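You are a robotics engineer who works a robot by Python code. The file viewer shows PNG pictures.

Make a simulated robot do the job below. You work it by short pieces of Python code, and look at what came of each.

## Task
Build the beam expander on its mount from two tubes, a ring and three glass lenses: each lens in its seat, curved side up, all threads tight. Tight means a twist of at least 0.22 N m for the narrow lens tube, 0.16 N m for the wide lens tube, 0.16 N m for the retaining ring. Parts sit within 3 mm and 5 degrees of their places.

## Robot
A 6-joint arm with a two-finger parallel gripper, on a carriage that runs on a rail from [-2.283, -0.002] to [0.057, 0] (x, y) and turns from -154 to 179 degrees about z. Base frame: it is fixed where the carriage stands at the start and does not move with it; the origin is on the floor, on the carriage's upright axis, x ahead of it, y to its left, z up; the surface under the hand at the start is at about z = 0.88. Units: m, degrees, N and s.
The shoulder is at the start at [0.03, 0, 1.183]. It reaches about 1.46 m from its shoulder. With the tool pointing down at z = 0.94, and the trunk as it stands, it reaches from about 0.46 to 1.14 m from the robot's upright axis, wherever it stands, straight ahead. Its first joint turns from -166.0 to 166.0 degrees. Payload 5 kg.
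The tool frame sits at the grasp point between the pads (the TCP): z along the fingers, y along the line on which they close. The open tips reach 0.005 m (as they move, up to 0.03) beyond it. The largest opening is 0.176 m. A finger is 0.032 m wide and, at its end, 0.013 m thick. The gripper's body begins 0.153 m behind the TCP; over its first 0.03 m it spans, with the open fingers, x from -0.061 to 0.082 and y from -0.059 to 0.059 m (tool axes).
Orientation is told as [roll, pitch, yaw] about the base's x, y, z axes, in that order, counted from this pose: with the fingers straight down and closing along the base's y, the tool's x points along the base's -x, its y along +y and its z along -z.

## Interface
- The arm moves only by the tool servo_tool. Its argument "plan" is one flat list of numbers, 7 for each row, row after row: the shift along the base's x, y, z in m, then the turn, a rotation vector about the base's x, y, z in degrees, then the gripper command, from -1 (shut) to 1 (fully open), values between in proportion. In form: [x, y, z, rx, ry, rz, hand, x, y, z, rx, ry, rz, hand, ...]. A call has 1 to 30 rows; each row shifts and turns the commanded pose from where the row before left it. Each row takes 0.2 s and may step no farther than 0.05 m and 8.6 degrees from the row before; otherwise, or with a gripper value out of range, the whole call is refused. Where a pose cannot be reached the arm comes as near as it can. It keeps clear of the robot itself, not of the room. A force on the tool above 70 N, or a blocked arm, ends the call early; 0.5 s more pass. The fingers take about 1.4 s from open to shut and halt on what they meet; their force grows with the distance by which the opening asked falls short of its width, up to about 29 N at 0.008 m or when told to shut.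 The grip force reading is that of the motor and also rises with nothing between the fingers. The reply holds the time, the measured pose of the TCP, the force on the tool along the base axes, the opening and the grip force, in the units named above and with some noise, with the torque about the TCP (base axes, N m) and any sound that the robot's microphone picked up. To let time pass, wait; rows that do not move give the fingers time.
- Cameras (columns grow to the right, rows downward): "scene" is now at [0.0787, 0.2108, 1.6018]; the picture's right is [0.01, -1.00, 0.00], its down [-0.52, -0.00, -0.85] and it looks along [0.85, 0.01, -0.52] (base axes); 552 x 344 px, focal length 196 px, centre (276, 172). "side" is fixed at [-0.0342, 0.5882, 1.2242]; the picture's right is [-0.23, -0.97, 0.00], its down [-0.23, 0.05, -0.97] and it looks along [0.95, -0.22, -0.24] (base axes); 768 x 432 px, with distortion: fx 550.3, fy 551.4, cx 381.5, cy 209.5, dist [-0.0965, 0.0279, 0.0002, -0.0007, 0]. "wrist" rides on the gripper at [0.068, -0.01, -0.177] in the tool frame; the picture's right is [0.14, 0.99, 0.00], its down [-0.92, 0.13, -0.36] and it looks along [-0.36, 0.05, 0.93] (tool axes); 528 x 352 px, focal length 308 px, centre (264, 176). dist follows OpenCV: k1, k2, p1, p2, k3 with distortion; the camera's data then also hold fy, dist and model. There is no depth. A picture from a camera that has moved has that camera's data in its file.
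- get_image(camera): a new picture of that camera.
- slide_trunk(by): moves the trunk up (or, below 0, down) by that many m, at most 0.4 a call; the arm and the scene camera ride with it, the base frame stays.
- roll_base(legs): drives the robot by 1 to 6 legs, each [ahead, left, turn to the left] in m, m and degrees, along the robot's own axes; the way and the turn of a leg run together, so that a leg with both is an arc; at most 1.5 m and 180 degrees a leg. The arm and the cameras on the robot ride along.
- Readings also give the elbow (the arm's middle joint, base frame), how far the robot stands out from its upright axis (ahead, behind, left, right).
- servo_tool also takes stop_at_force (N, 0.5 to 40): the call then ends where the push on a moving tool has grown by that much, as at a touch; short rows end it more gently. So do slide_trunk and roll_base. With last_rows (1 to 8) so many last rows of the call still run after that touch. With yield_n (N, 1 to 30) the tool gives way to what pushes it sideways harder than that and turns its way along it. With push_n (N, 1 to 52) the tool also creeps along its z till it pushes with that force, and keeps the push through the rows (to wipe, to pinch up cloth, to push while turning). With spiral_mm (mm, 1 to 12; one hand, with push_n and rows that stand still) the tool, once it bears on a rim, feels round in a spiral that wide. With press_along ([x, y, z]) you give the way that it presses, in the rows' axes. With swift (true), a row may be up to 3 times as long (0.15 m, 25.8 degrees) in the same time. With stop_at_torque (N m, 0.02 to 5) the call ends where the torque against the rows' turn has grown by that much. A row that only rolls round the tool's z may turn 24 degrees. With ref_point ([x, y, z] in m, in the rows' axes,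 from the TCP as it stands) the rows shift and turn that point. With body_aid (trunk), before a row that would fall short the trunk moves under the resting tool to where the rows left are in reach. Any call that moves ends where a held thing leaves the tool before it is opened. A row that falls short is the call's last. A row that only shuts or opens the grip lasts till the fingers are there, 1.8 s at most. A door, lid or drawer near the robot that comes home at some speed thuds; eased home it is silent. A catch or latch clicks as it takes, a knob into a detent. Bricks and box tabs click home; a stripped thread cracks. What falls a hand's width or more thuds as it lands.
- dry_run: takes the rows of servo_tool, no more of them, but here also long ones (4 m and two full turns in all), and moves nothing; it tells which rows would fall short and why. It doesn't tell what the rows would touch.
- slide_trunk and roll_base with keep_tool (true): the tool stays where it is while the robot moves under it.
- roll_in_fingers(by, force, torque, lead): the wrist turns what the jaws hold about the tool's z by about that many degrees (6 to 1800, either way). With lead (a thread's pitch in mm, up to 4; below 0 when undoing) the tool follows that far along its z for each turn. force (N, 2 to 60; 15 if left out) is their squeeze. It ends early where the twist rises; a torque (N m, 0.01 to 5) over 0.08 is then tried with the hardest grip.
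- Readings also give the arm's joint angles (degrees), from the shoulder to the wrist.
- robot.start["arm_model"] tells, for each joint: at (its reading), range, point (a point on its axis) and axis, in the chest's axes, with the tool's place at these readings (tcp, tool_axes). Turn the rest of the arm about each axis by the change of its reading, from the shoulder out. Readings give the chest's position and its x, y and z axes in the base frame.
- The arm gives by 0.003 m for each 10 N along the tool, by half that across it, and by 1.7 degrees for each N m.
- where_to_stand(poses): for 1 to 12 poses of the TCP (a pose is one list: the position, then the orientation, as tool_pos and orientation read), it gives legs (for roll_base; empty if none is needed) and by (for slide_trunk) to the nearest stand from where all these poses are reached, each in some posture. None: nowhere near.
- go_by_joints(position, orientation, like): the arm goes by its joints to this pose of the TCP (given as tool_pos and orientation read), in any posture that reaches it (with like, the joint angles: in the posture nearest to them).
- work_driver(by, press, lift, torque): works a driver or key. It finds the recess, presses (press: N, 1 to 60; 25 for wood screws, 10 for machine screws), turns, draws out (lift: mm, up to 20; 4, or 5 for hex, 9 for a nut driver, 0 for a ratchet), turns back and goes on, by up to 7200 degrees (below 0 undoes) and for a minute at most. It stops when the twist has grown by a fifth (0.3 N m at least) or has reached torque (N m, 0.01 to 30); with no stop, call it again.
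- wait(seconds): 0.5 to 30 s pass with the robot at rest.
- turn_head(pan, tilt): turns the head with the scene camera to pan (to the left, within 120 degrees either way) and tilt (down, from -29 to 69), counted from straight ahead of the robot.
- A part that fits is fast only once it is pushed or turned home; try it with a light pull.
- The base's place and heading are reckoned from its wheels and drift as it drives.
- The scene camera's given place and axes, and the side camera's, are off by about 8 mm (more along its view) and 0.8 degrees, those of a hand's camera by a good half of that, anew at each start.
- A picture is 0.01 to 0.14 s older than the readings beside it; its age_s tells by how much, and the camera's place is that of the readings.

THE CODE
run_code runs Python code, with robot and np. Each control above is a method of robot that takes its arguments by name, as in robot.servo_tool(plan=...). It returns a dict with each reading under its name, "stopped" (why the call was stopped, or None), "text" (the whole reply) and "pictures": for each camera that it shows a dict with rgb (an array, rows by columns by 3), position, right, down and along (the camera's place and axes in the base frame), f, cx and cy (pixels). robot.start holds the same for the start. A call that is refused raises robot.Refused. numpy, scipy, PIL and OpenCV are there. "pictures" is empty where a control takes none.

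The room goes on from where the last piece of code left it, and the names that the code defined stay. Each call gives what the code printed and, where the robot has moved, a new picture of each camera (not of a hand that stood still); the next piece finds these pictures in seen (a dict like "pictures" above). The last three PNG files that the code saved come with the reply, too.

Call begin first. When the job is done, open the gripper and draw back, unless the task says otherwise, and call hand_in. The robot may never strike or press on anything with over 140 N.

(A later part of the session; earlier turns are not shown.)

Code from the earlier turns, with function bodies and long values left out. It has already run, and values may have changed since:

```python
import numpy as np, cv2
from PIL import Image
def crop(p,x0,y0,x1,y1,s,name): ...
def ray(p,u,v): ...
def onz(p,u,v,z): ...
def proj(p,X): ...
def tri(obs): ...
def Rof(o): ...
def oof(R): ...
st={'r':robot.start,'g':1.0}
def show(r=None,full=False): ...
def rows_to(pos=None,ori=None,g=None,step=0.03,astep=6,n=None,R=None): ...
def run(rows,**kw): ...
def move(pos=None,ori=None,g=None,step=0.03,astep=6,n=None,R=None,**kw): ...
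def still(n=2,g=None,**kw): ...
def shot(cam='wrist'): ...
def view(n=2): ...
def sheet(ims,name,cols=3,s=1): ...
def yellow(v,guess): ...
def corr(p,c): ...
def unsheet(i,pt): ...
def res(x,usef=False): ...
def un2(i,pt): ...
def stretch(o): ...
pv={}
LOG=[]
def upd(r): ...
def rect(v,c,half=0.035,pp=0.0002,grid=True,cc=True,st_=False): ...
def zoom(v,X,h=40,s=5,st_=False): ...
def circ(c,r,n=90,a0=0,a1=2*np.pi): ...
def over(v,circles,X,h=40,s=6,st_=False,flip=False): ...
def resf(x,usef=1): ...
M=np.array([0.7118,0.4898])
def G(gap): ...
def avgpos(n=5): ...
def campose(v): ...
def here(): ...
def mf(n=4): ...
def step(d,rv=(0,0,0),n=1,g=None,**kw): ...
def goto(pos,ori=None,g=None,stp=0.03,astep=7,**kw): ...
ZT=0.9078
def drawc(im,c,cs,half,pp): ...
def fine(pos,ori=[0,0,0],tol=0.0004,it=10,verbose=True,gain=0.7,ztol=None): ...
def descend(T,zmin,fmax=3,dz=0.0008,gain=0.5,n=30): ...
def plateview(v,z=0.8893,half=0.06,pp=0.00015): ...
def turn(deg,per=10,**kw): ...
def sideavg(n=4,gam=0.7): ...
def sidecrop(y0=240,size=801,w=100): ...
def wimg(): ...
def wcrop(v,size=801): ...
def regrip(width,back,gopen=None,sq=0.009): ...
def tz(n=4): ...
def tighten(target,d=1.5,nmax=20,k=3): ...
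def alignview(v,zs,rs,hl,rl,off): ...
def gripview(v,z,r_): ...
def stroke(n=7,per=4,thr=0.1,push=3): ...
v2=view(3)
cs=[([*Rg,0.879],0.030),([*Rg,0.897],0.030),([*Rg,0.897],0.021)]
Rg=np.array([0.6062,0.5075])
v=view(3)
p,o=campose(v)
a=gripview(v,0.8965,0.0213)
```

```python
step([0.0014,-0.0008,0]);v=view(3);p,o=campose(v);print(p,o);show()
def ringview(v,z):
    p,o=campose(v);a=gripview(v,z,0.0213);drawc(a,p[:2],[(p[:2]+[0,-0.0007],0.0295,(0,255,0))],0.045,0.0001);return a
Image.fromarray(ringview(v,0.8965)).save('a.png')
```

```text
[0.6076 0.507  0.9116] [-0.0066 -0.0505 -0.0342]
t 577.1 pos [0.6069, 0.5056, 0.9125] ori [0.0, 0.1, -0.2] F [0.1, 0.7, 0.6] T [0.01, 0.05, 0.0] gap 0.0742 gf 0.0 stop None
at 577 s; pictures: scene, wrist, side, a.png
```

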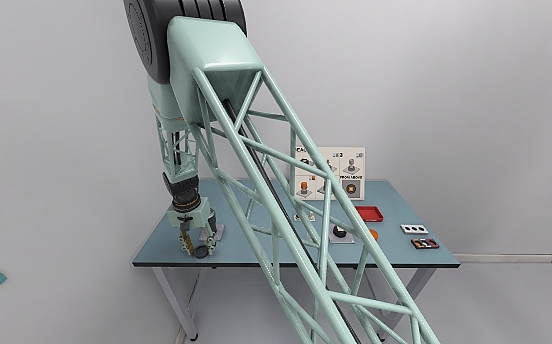

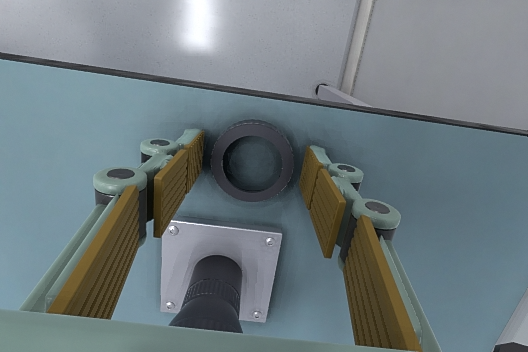

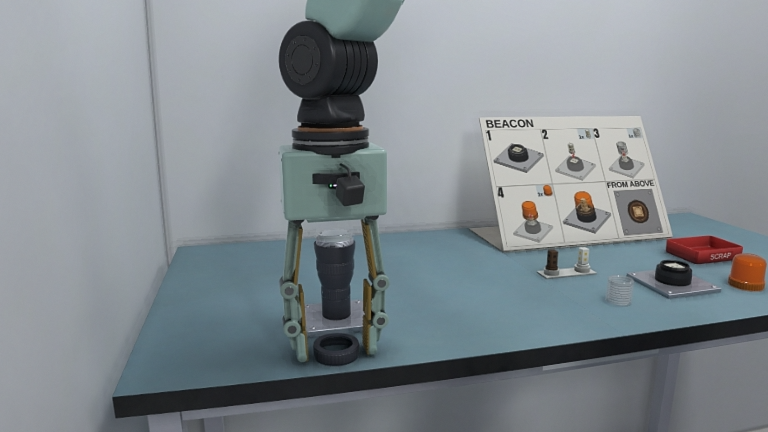

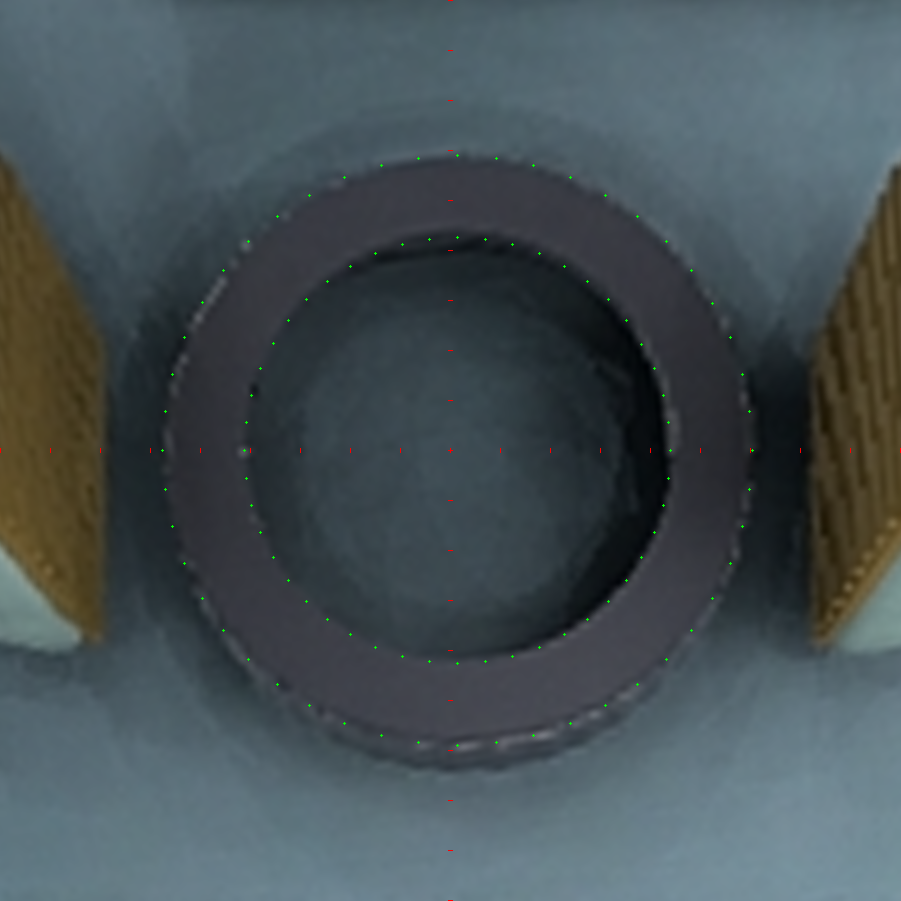

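```python
still(1,g=G(0.051));still(3);show();v0=view();p0,o0=campose(v0);print(p0,o0);HR=p0[2]-0.879
step([0,0,0.015],n=3);step([0,0,0.16],n=7);v=view(3);p,o=campose(v);show();print(mf(6),HR)
sheet([ringview(v0,0.8965),ringview(v,0.8965+p[2]-p0[2])],'a.png',2,0.8)
if st['r']['finger_gap']>0.056:
    goto([*M,1.09],[0,0,90],stp=0.025,astep=8)
    goto([*M,1.08],[0,0,172],astep=8);still(2)
    goto([*M,1.058],[0,0,172],stp=0.005);v=view(3);p,o=campose(v);print(p,o,st['r']['tool_pos']);pv['T3']=v
    sheet([plateview(v),sidecrop(180)],'b.png',2)
```

```text
t 579.0 pos [0.6069, 0.5057, 0.9124] ori [0.0, 0.1, -0.2] F [-0.2, -0.3, -0.6] T [0.01, 0.01, 0.0] gap 0.0588 gf 28.3 stop None
[0.6076 0.5069 0.9115] [-0.0186 -0.0513 -0.0336]
t 582.9 pos [0.606, 0.5066, 1.0859] ori [0.0, 0.1, -0.2] F [0.1, 0.5, -0.7] T [0.0, 0.01, -0.03] gap 0.0588 gf 28.3 stop None
[ 0.1   0.08 -0.15] 0.0324971492455991
[0.7117 0.4892 1.058 ] [  0.1842  -0.0402 171.7609] [0.7129, 0.4908, 1.0585]
at 592 s; pictures: scene, wrist, side, a.png, b.png
```

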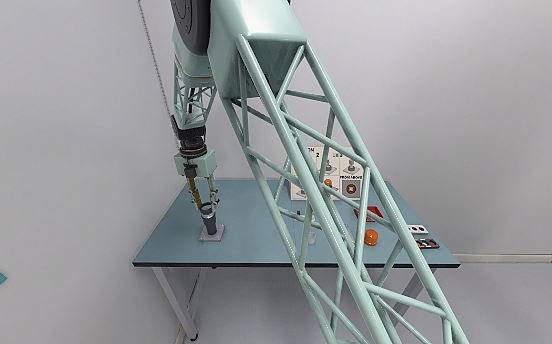

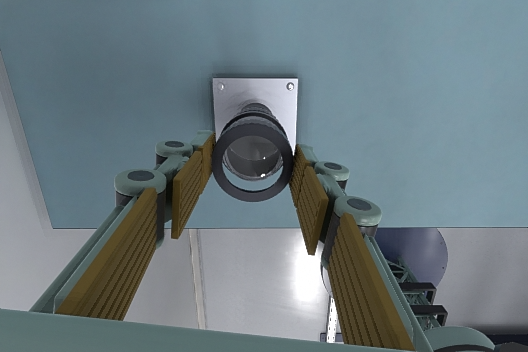

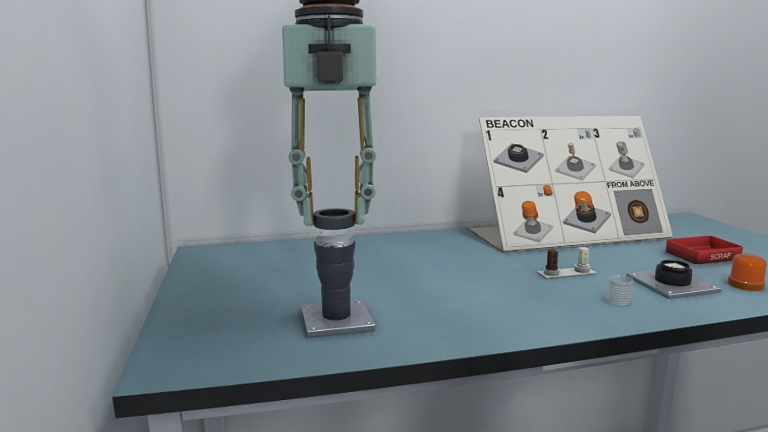

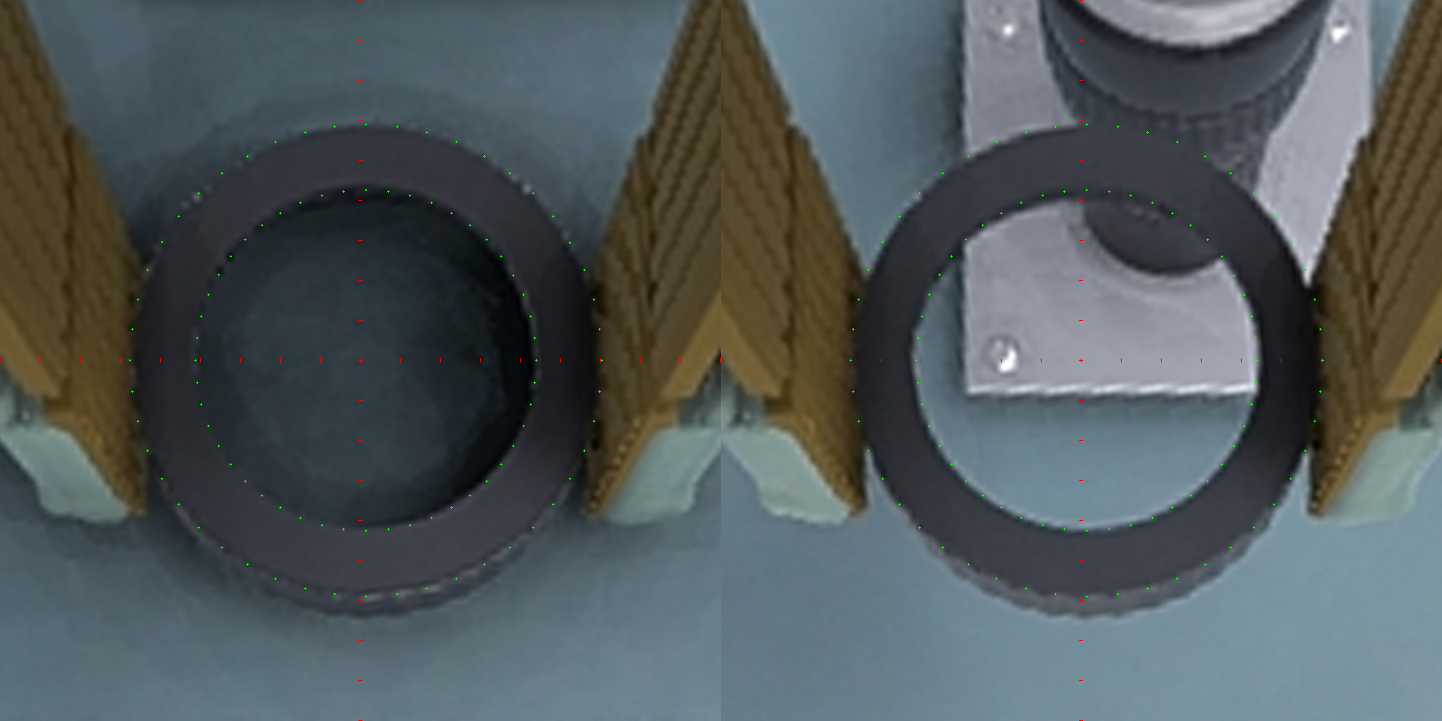

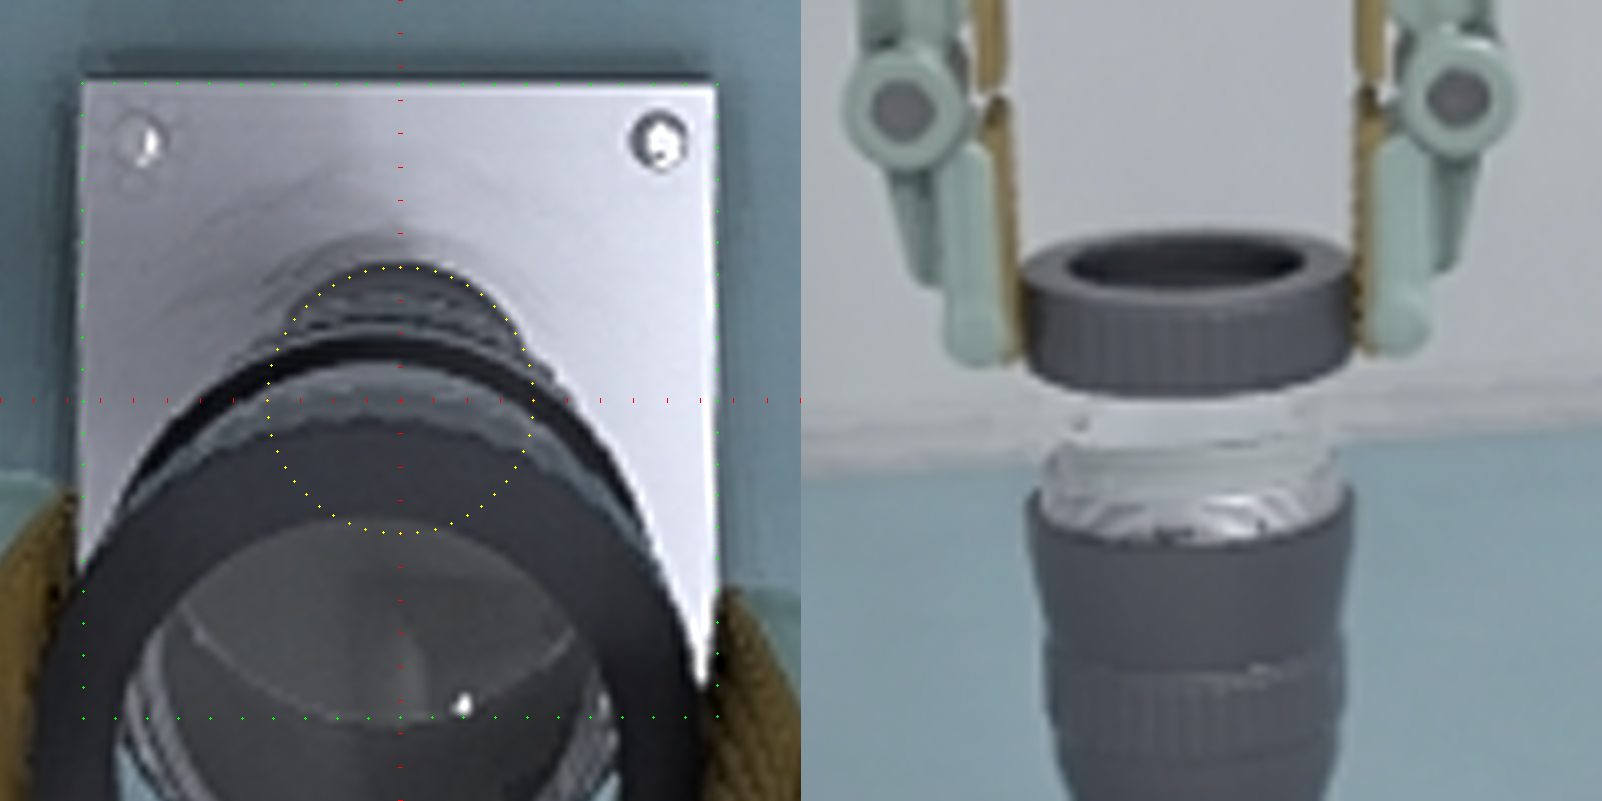

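```python
r=step([0.0002,0,-0.025],n=25,stop_at_force=3);f=mf(4);p,o=here();print(p,o,f,p[2]-HR);show()
v=view()
sheet([plateview(v),sidecrop(190)],'a.png',2)
```

```text
STOP stopped in row 23: the force on the tool changed by as much as was asked; the commanded pose now lies on the row's line, as far along as the tool got
[0.7126 0.4884 1.036 ] [  0.1372  -0.0008 171.8362] [ 0.35  1.5  -0.85] 1.003467687546581
t 598.3 pos [0.7124, 0.4911, 1.0368] ori [0.2, 0.0, 171.8] F [1.1, 1.1, -1.4] T [0.01, -0.01, 0.0] gap 0.0588 gf 28.4 stop None
at 599 s; pictures: scene, wrist, side, a.png
```

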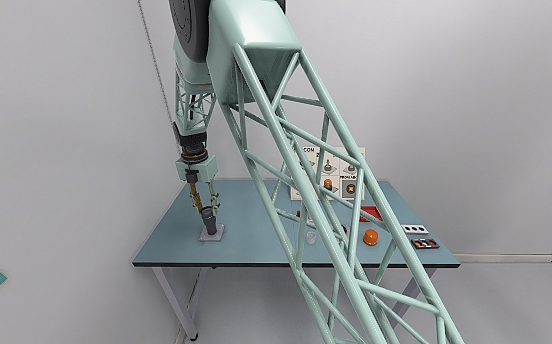

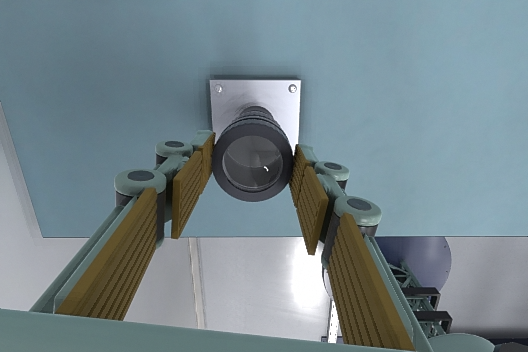

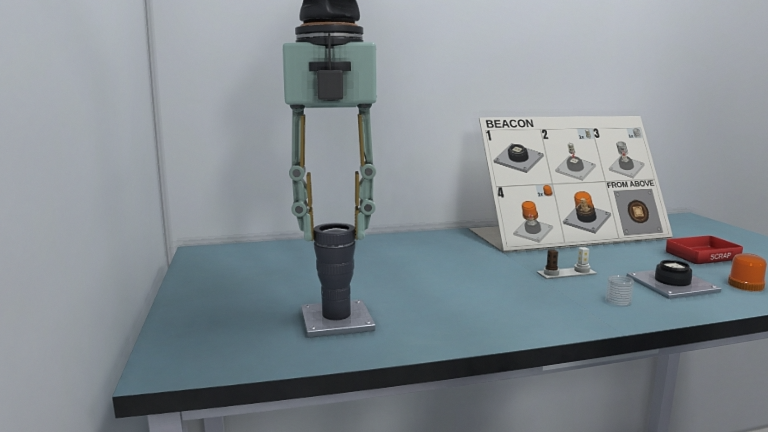

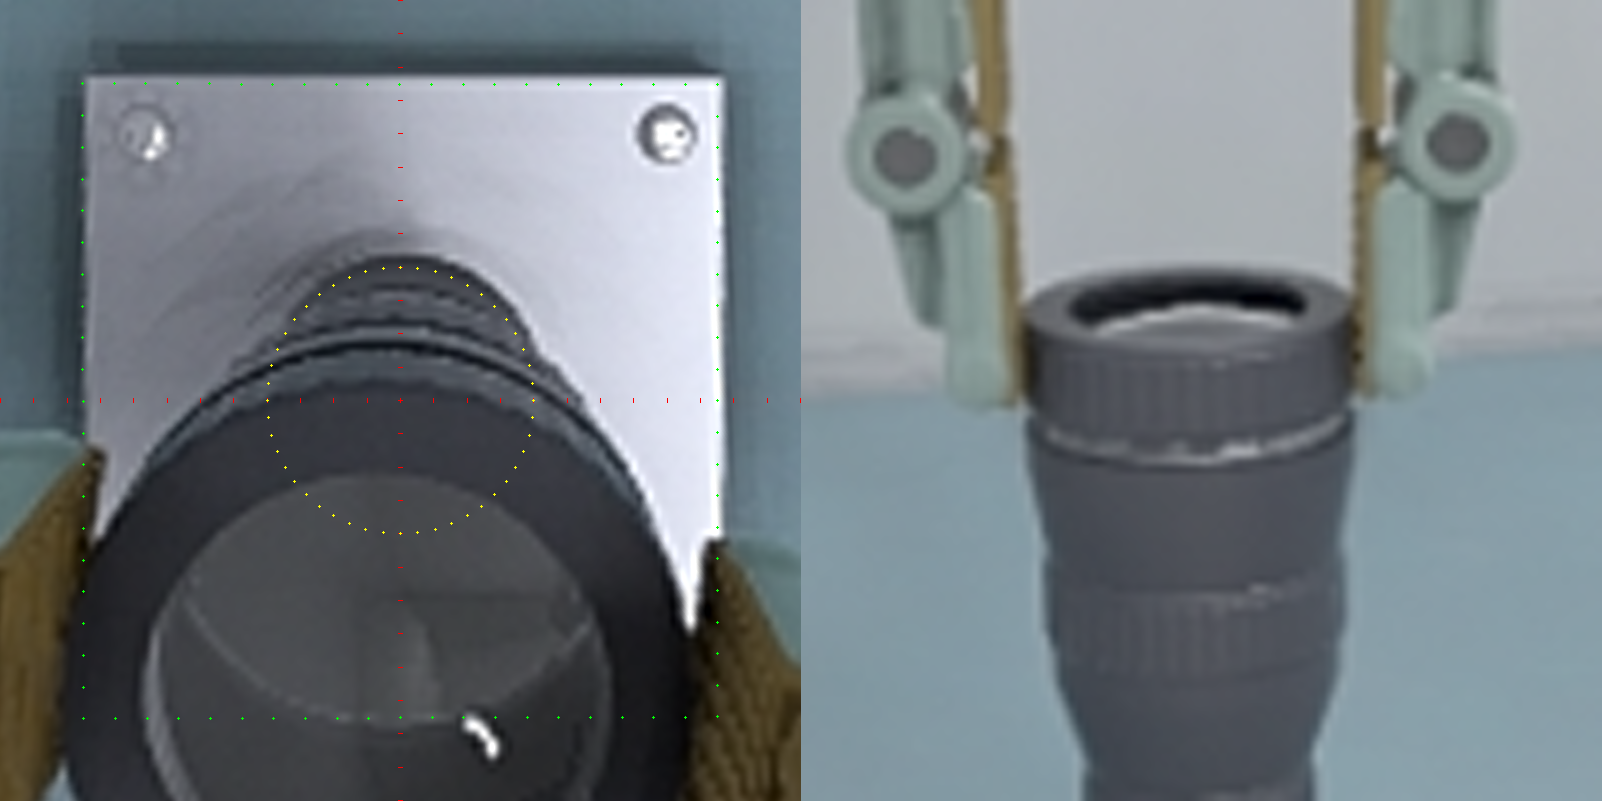

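```python
step([0,0.0003,0]);r=still(5,push_n=3);show()
hit=stroke(per=4)
a=sidecrop(190)
if not hit:
    f=mf(3);print(f);step([f[0]*0.00012,f[1]*0.00012,0.0007])
    regrip(0.059,280,sq=0.008)
    hit=stroke(per=4)
sheet([a,sidecrop(190)],'a.png',2,0.8)
```

```text
t 600.3 pos [0.7124, 0.4912, 1.0368] ori [0.2, 0.0, 171.8] F [-0.9, 0.2, 2.2] T [0.03, 0.02, 0.0] gap 0.0588 gf 28.5 stop None
turn -40 pos [0.7119 0.4897 1.0351] [0.7123, 0.4908, 1.0366] ori [  0.1  -0.  132.1] F [-0.4, -0.3, 2.1] T [-0.01, -0.04, 0.04] gap 0.0588
turn -40 pos [0.7114 0.4902 1.0355] [0.712, 0.4907, 1.0364] ori [ 0.2  0.1 92.1] F [-2.5, -0.6, 2.9] T [0.06, 0.03, 0.04] gap 0.0588
turn -40 pos [0.7124 0.4902 1.0354] [0.7114, 0.4901, 1.0362] ori [ 0.2  0.4 52.3] F [-3.2, -1.7, 3.9] T [-0.09, 0.06, 0.05] gap 0.0588
turn -40 pos [0.7113 0.4906 1.0346] [0.7112, 0.4903, 1.036] ori [ 0.2  0.3 11.8] F [-2.3, -0.1, 2.3] T [0.0, 0.11, 0.01] gap 0.0588
turn -40 pos [0.7127 0.4916 1.0369] [0.7112, 0.4905, 1.0358] ori [  0.1   0.3 -27.9] F [-3.3, 0.7, 2.3] T [-0.02, 0.13, 0.02] gap 0.0588
turn -40 pos [0.7122 0.4895 1.036 ] [0.7118, 0.4904, 1.0348] ori [  0.1   0.  -68.1] F [-3.3, 0.9, -2.1] T [-0.01, 0.22, 0.04] gap 0.0588
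turn -40 pos [0.7117 0.4896 1.0347] [0.712, 0.4904, 1.0345] ori [   0.     0.1 -107.9] F [-1.3, 1.3, 3.1] T [0.03, 0.16, 0.01] gap 0.0588
[-1.67  0.13  2.78]
t 623.7 pos [0.7123, 0.4904, 1.0348] ori [0.3, 0.1, 172.0] F [-0.4, 0.3, -1.0] T [0.0, 0.04, 0.01] gap 0.0711 gf 0.1 stop None
t 625.3 pos [0.7123, 0.4903, 1.0349] ori [0.3, 0.1, 171.9] F [-0.8, -0.4, 0.2] T [0.02, 0.0, 0.02] gap 0.0578 gf 22.8 stop None
turn -40 pos [0.7108 0.4894 1.0347] [0.7122, 0.4901, 1.0347] ori [  0.4   0.2 132.1] F [-0.5, 0.5, 3.5] T [0.0, 0.01, 0.02] gap 0.0578
turn -40 pos [0.7113 0.4905 1.0347] [0.7121, 0.49, 1.0345] ori [ 0.3  0.2 91.9] F [0.3, -0.5, 3.0] T [0.03, 0.03, 0.02] gap 0.0578
turn -40 pos [0.7111 0.4902 1.0343] [0.712, 0.4899, 1.0343] ori [ 0.4  0.2 52. ] F [1.5, 0.1, 2.5] T [0.02, -0.02, 0.01] gap 0.0578
turn -40 pos [0.7123 0.4908 1.0344] [0.7123, 0.4899, 1.0341] ori [ 0.4 -0.1 12.2] F [-3.6, -0.4, 4.1] T [0.0, 0.06, 0.03] gap 0.0578
turn -40 pos [0.7112 0.4897 1.0338] [0.7122, 0.49, 1.034] ori [  0.2  -0.1 -28.1] F [-1.0, 1.2, 3.5] T [0.03, 0.0, 0.04] gap 0.0578
turn -40 pos [0.7117 0.4914 1.0343] [0.7123, 0.4902, 1.0338] ori [  0.3  -0.  -67.8] F [-1.9, 0.4, 2.2] T [0.01, 0.09, 0.01] gap 0.0578
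turn -40 pos [0.7137 0.4899 1.033 ] [0.7124, 0.4902, 1.0337] ori [   0.2   -0.  -108. ] F [-0.8, 0.6, 3.2] T [0.03, 0.03, 0.0] gap 0.0578
at 642 s; pictures: scene, wrist, side, a.png
```

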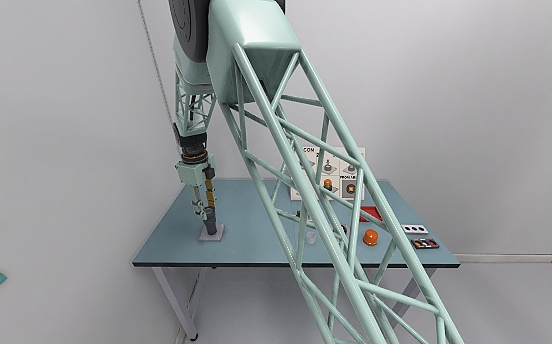

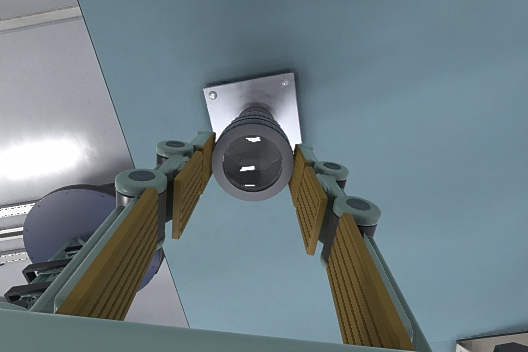

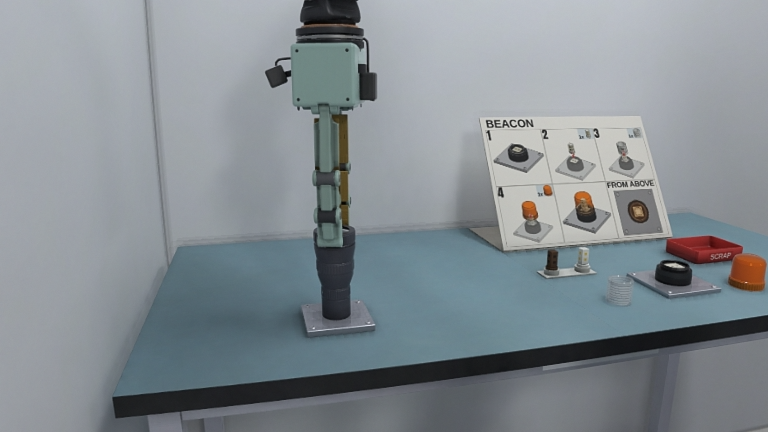

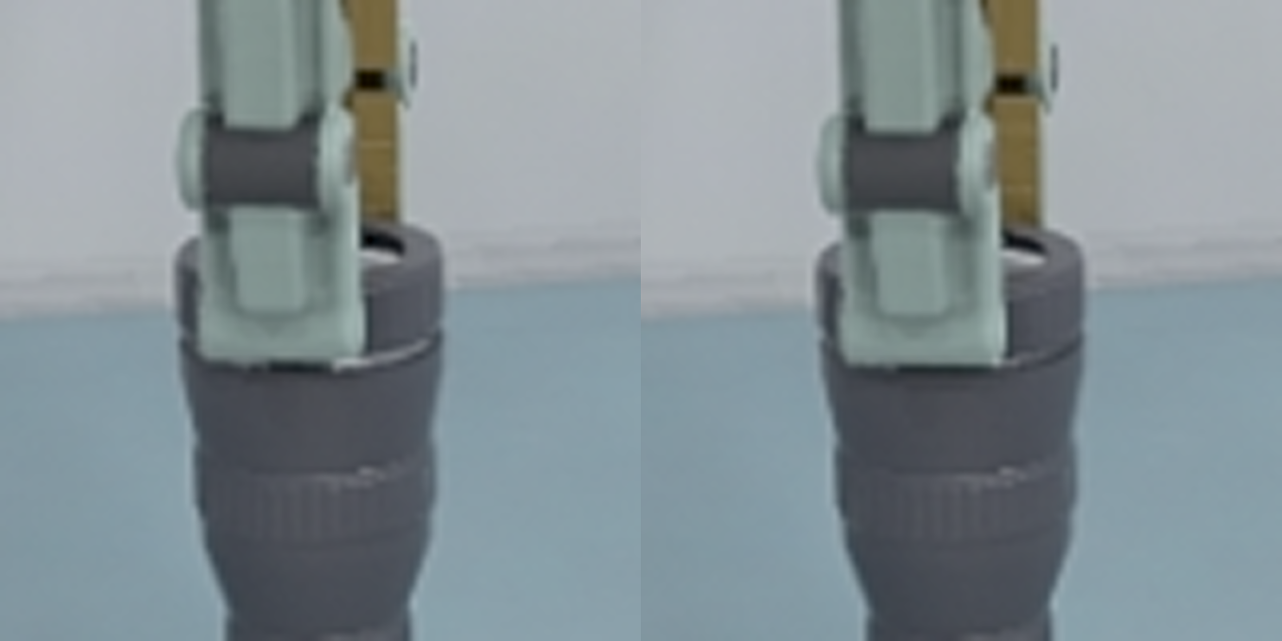

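```python
def regrip2(width,back,lift,sq=0.009):
    still(1,g=G(width+0.012));still(2)
    n=int(np.ceil(abs(back)/20));step([0,0,lift],[0,0,back],n=n);still(2);show()
    still(1,g=G(width-sq));still(3);show()
step([-0.0002,0,0.0007])
regrip2(0.0585,280,0.0015)
hit=stroke(per=3)
if not hit:
    f=mf(3);print(f);step([f[0]*0.00012,f[1]*0.00012,0.0007])
    regrip2(0.0585,288,0.0008)
    hit=stroke(per=2.5,thr=0.09)
show()
sheet([wcrop(wimg()),sidecrop(190)],'a.png',2,0.8)
```

```text
t 647.9 pos [0.7127, 0.4911, 1.0369] ori [0.3, -0.1, 172.1] F [-0.3, -0.1, 0.2] T [0.01, 0.0, -0.01] gap 0.0702 gf 0.0 stop None
t 649.4 pos [0.7127, 0.4913, 1.0369] ori [0.3, -0.1, 172.1] F [-0.7, 1.3, -0.3] T [0.0, 0.02, 0.01] gap 0.059 gf 25.1 stop None
turn -40 pos [0.7122 0.4888 1.0358] [0.7127, 0.4911, 1.0367] ori [  0.3  -0.  132.1] F [0.1, -1.0, 2.7] T [0.0, 0.02, 0.02] gap 0.059
turn -40 pos [0.7114 0.4896 1.036 ] [0.7125, 0.4909, 1.0366] ori [ 0.3  0.1 92.1] F [-0.4, 0.6, 2.8] T [0.03, 0.03, 0.06] gap 0.059
turn -40 pos [0.7113 0.4909 1.0345] [0.7115, 0.4903, 1.0354] ori [-0.  -0.1 52. ] F [0.6, -0.3, 3.4] T [-0.02, 0.03, 0.01] gap 0.0586
turn -40 pos [0.7115 0.4903 1.0354] [0.7115, 0.4906, 1.0352] ori [ 0.1  0.3 12. ] F [-1.5, 0.7, 3.7] T [0.0, 0.04, 0.01] gap 0.0586
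turn -40 pos [0.7124 0.4904 1.0355] [0.7115, 0.4908, 1.035] ori [  0.1   0.1 -28.1] F [-1.9, 0.9, 3.0] T [0.04, 0.05, 0.05] gap 0.0586
turn -40 pos [0.7126 0.4892 1.0354] [0.7119, 0.4917, 1.0348] ori [  0.1   0.1 -67.9] F [-0.8, 0.8, 2.4] T [-0.02, 0.01, 0.08] gap 0.0586
turn -40 pos [0.7128 0.4898 1.0353] [0.7121, 0.4917, 1.0347] ori [  -0.     0.1 -108.2] F [-0.8, 0.0, 0.3] T [0.0, 0.02, 0.04] gap 0.0586
[0.03 0.2  0.1 ]
t 678.5 pos [0.7118, 0.4905, 1.0359] ori [0.3, 0.0, 179.8] F [0.0, 0.1, 0.3] T [0.02, -0.03, 0.01] gap 0.0703 gf 0.1 stop None
t 680.0 pos [0.7118, 0.4903, 1.036] ori [0.3, 0.0, 179.8] F [-0.1, -1.4, 0.4] T [-0.02, 0.01, 0.02] gap 0.0584 gf 25.5 stop None
turn -40 pos [0.7107 0.4904 1.0347] [0.7114, 0.4919, 1.0349] ori [  0.3   0.1 139.7] F [0.0, -2.7, 2.8] T [-0.01, -0.08, -0.01] gap 0.0584
turn -40 pos [0.7108 0.4919 1.0353] [0.7116, 0.4919, 1.0348] ori [ 0.2  0.  99.9] F [0.3, -0.2, 2.3] T [-0.02, 0.03, 0.03] gap 0.0584
turn -40 pos [0.7127 0.4906 1.0359] [0.7119, 0.4919, 1.0346] ori [ 0.1  0.1 59.9] F [-0.4, -1.0, 3.4] T [-0.02, -0.01, 0.02] gap 0.0584
turn -40 pos [0.7125 0.4904 1.0362] [0.7132, 0.4914, 1.0353] ori [-0.   0.  19.7] F [-0.3, -1.2, 3.6] T [-0.05, 0.03, 0.02] gap 0.058
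turn -40 pos [0.7138 0.4894 1.0346] [0.7131, 0.4909, 1.035] ori [ -0.   -0.3 -20.3] F [0.0, -3.1, 2.8] T [-0.19, 0.02, 0.03] gap 0.058
STOP stopped in row 11: the torque grew by the amount asked; the commanded pose is now the measured one
turn -40 pos [0.7134 0.4907 1.0329] [0.7126, 0.4905, 1.0354] ori [ -0.   -0.1 -44.2] F [0.8, -1.4, 0.6] T [0.0, 0.0, -0.02] gap 0.058
t 700.7 pos [0.7126, 0.4905, 1.0354] ori [0.0, -0.1, -44.3] F [0.8, -1.4, 0.6] T [0.0, 0.0, -0.02] gap 0.058 gf 23.9 stop stopped in row 11: the torque grew by the amount asked; the commanded pose is now the measured one
at 701 s; pictures: scene, wrist, side, a.png
```

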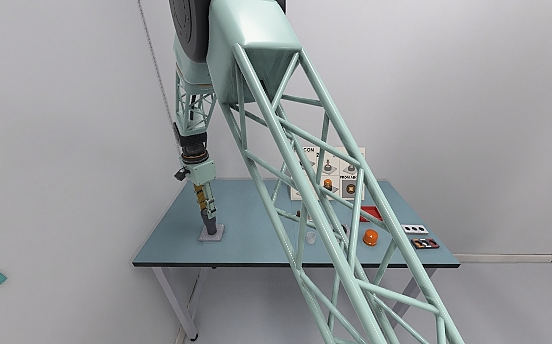

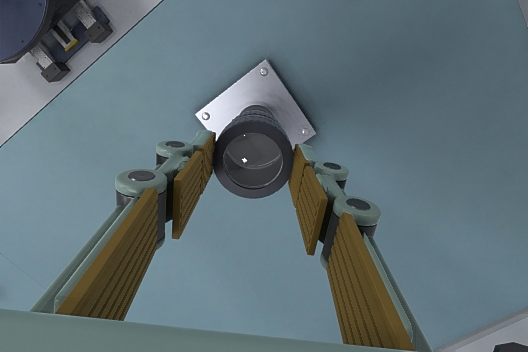

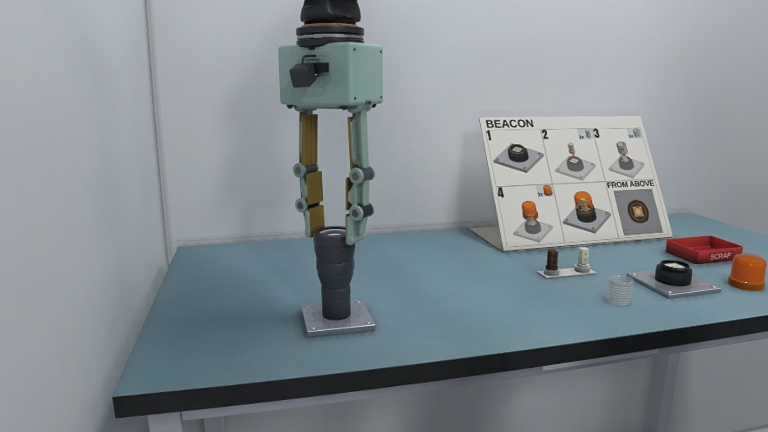

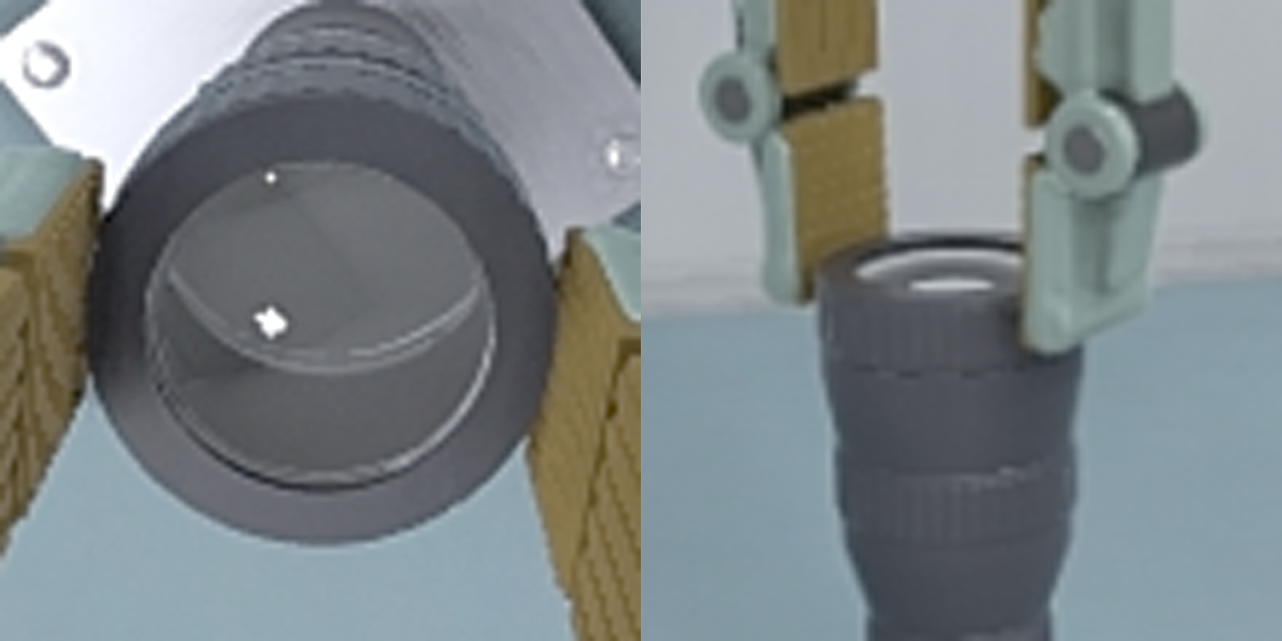

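```python
tighten(0.222,1.5,40,k=4)
```

```text
0 yaw -45.6 Tz 0.12 F [-0.2, 0.0, 0.1] gap 0.058 1.0354
1 yaw -46.9 Tz 0.16 F [-0.1, 0.4, 0.6] gap 0.058 1.0354
2 yaw -48.2 Tz 0.14 F [-0.2, -2.5, -0.2] gap 0.058 1.0354
3 yaw -49.9 Tz 0.14 F [-0.5, -1.5, 0.6] gap 0.058 1.0354
4 yaw -51.3 Tz 0.21 F [-0.4, -3.4, -0.6] gap 0.058 1.0354
5 yaw -52.9 Tz 0.19 F [0.3, -1.4, -0.7] gap 0.058 1.0354
6 yaw -54.1 Tz 0.22 F [0.3, 0.5, -0.6] gap 0.058 1.0354
7 yaw -55.8 Tz 0.21 F [-1.4, -3.0, 3.2] gap 0.058 1.0353
8 yaw -57.0 Tz 0.25 F [0.5, -0.1, 0.3] gap 0.058 1.0354
9 yaw -58.7 Tz 0.22 F [0.4, -2.9, 0.1] gap 0.058 1.0354
at 705 s; pictures: scene, wrist, side
```

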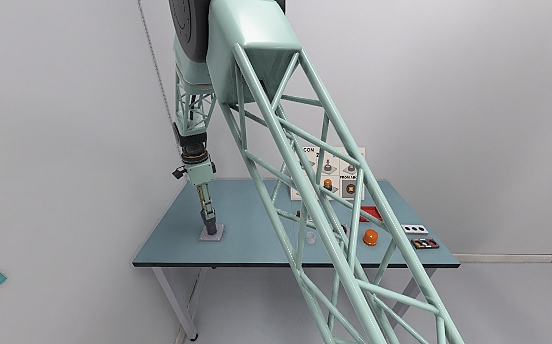

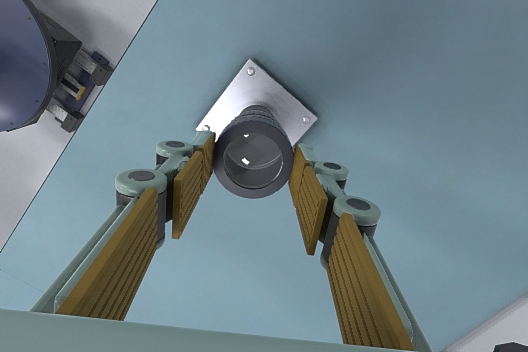

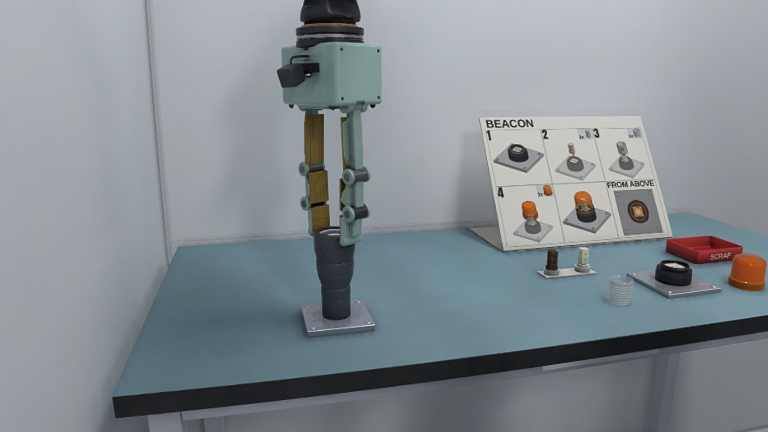

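```python
tighten(0.5,1.5,2)
still(1,g=G(0.085));still(2)
step([0,0,0.06],n=3)
goto([*M+[0.03,0],1.10],[0,0,0],g=1.0,astep=8);pv['F1']=view(3)
goto([0.66,0.49,1.05],[0,-45,0]);pv['F2']=view(3)
sheet([zoom(pv['F1'],[*M,1.0],70,5)[::-1,::-1],cv2.resize(zoom(pv['F2'],[*M,0.965],100,4)[::-1,::-1],(700,700))],'a.png',2)
import collections
print(collections.Counter(l.split(':')[0] for t in LOG for l in t.split('\n')))
```

```text
0 yaw -60.3 Tz 0.06 F [-1.2, -1.5, -0.7] gap 0.058 1.0354
1 yaw -61.6 Tz 0.26 F [-0.8, -0.6, 0.2] gap 0.058 1.0353
Counter({'time_s': 605, 'tool_pos': 605, 'orientation': 605, 'force': 605, 'ft_torque': 605, 'finger_gap': 605, 'grasp_force': 605, 'joint angles': 605, 'elbow': 605, "joints allow a turn about the tool's z of": 605, 'trunk travel left (down, up)': 605, 'robot x, y, heading': 605, 'stands out': 605, 'chest position': 605, 'chest axes': 605, 'head pan, tilt': 605, 'mean force': 299, 'stopped in row 23': 2, 'stopped in row 11': 2, 'stopped in row 19': 1, 'stopped in row 15': 1, 'stopped in row 21': 1, 'stopped in row 7': 1, 'stopped in row 13': 1})
at 713 s; pictures: scene, wrist, side, a.png
```

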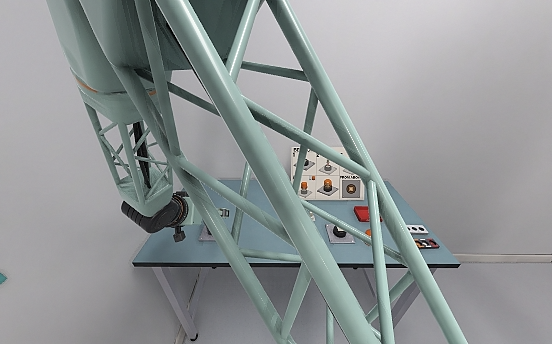

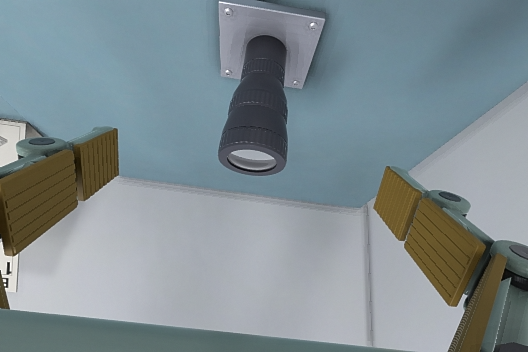

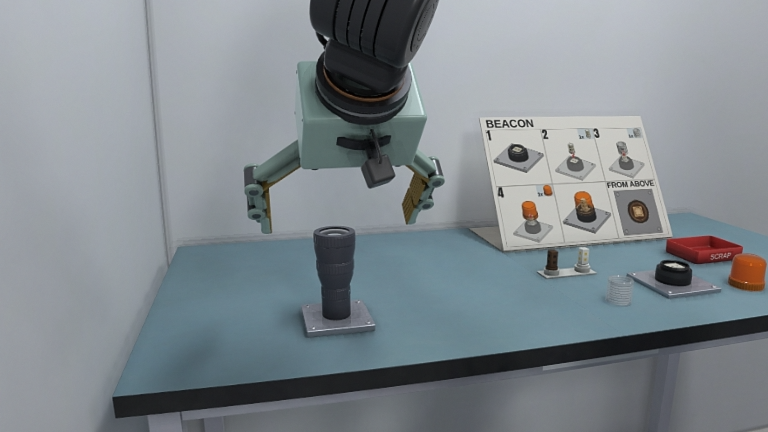

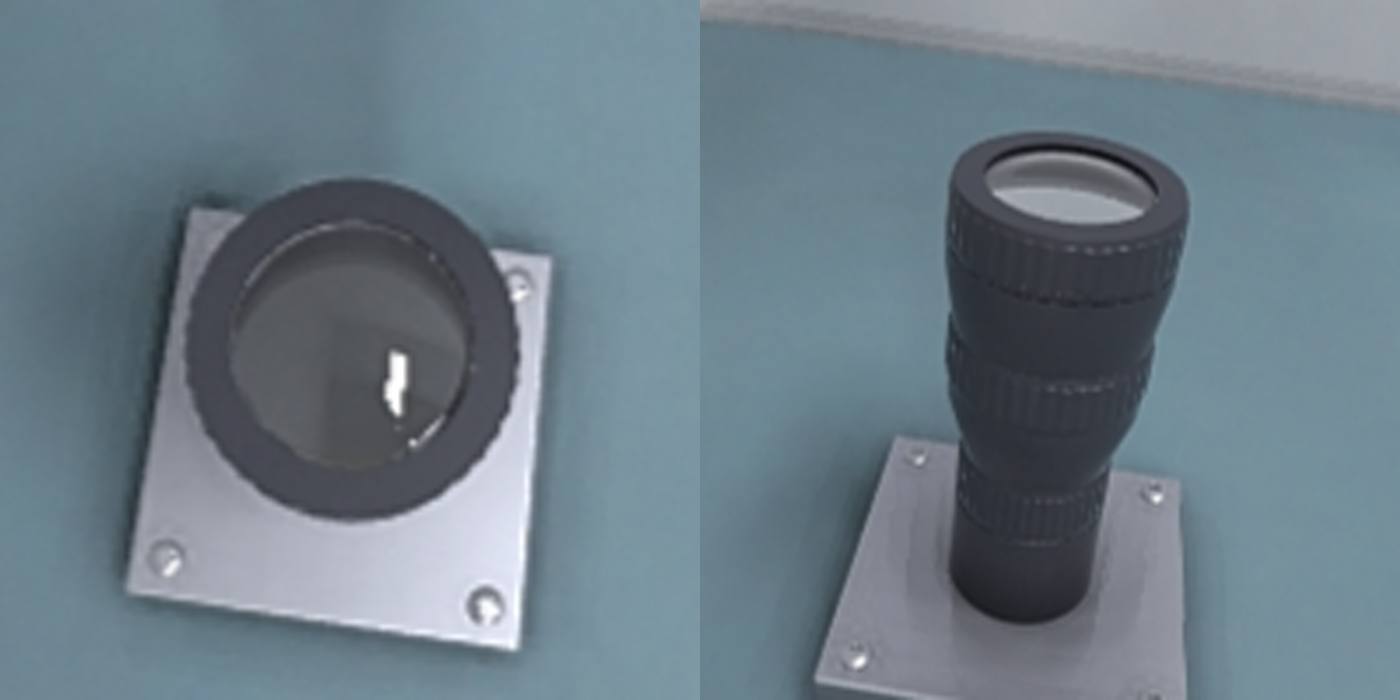

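```python
goto([0.62,0.47,1.15],[0,-45,0]);goto([0.58,0.32,1.22],[0,0,0],g=1.0,astep=5);still(2);show()
m=sideavg(4,0.8)
sheet([robot.start['pictures']['side']['rgb'][100:400,100:768],robot.get_image(camera='side')['pictures']['side']['rgb'][100:400,100:768]],'a.png',1,1.8)
Image.fromarray(cv2.resize(m[215:345,276:396],None,fx=7,fy=7,interpolation=cv2.INTER_CUBIC)).save('b.png')
```

```text
t 715.9 pos [0.6156, 0.4511, 1.1585] ori [-0.2, -40.5, 0.0] F [-0.1, -0.2, 0.0] T [-0.03, 0.02, 0.03] gap 0.1757 gf 0.1 stop None
at 716 s; pictures: scene, wrist, side, a.png, b.png
```

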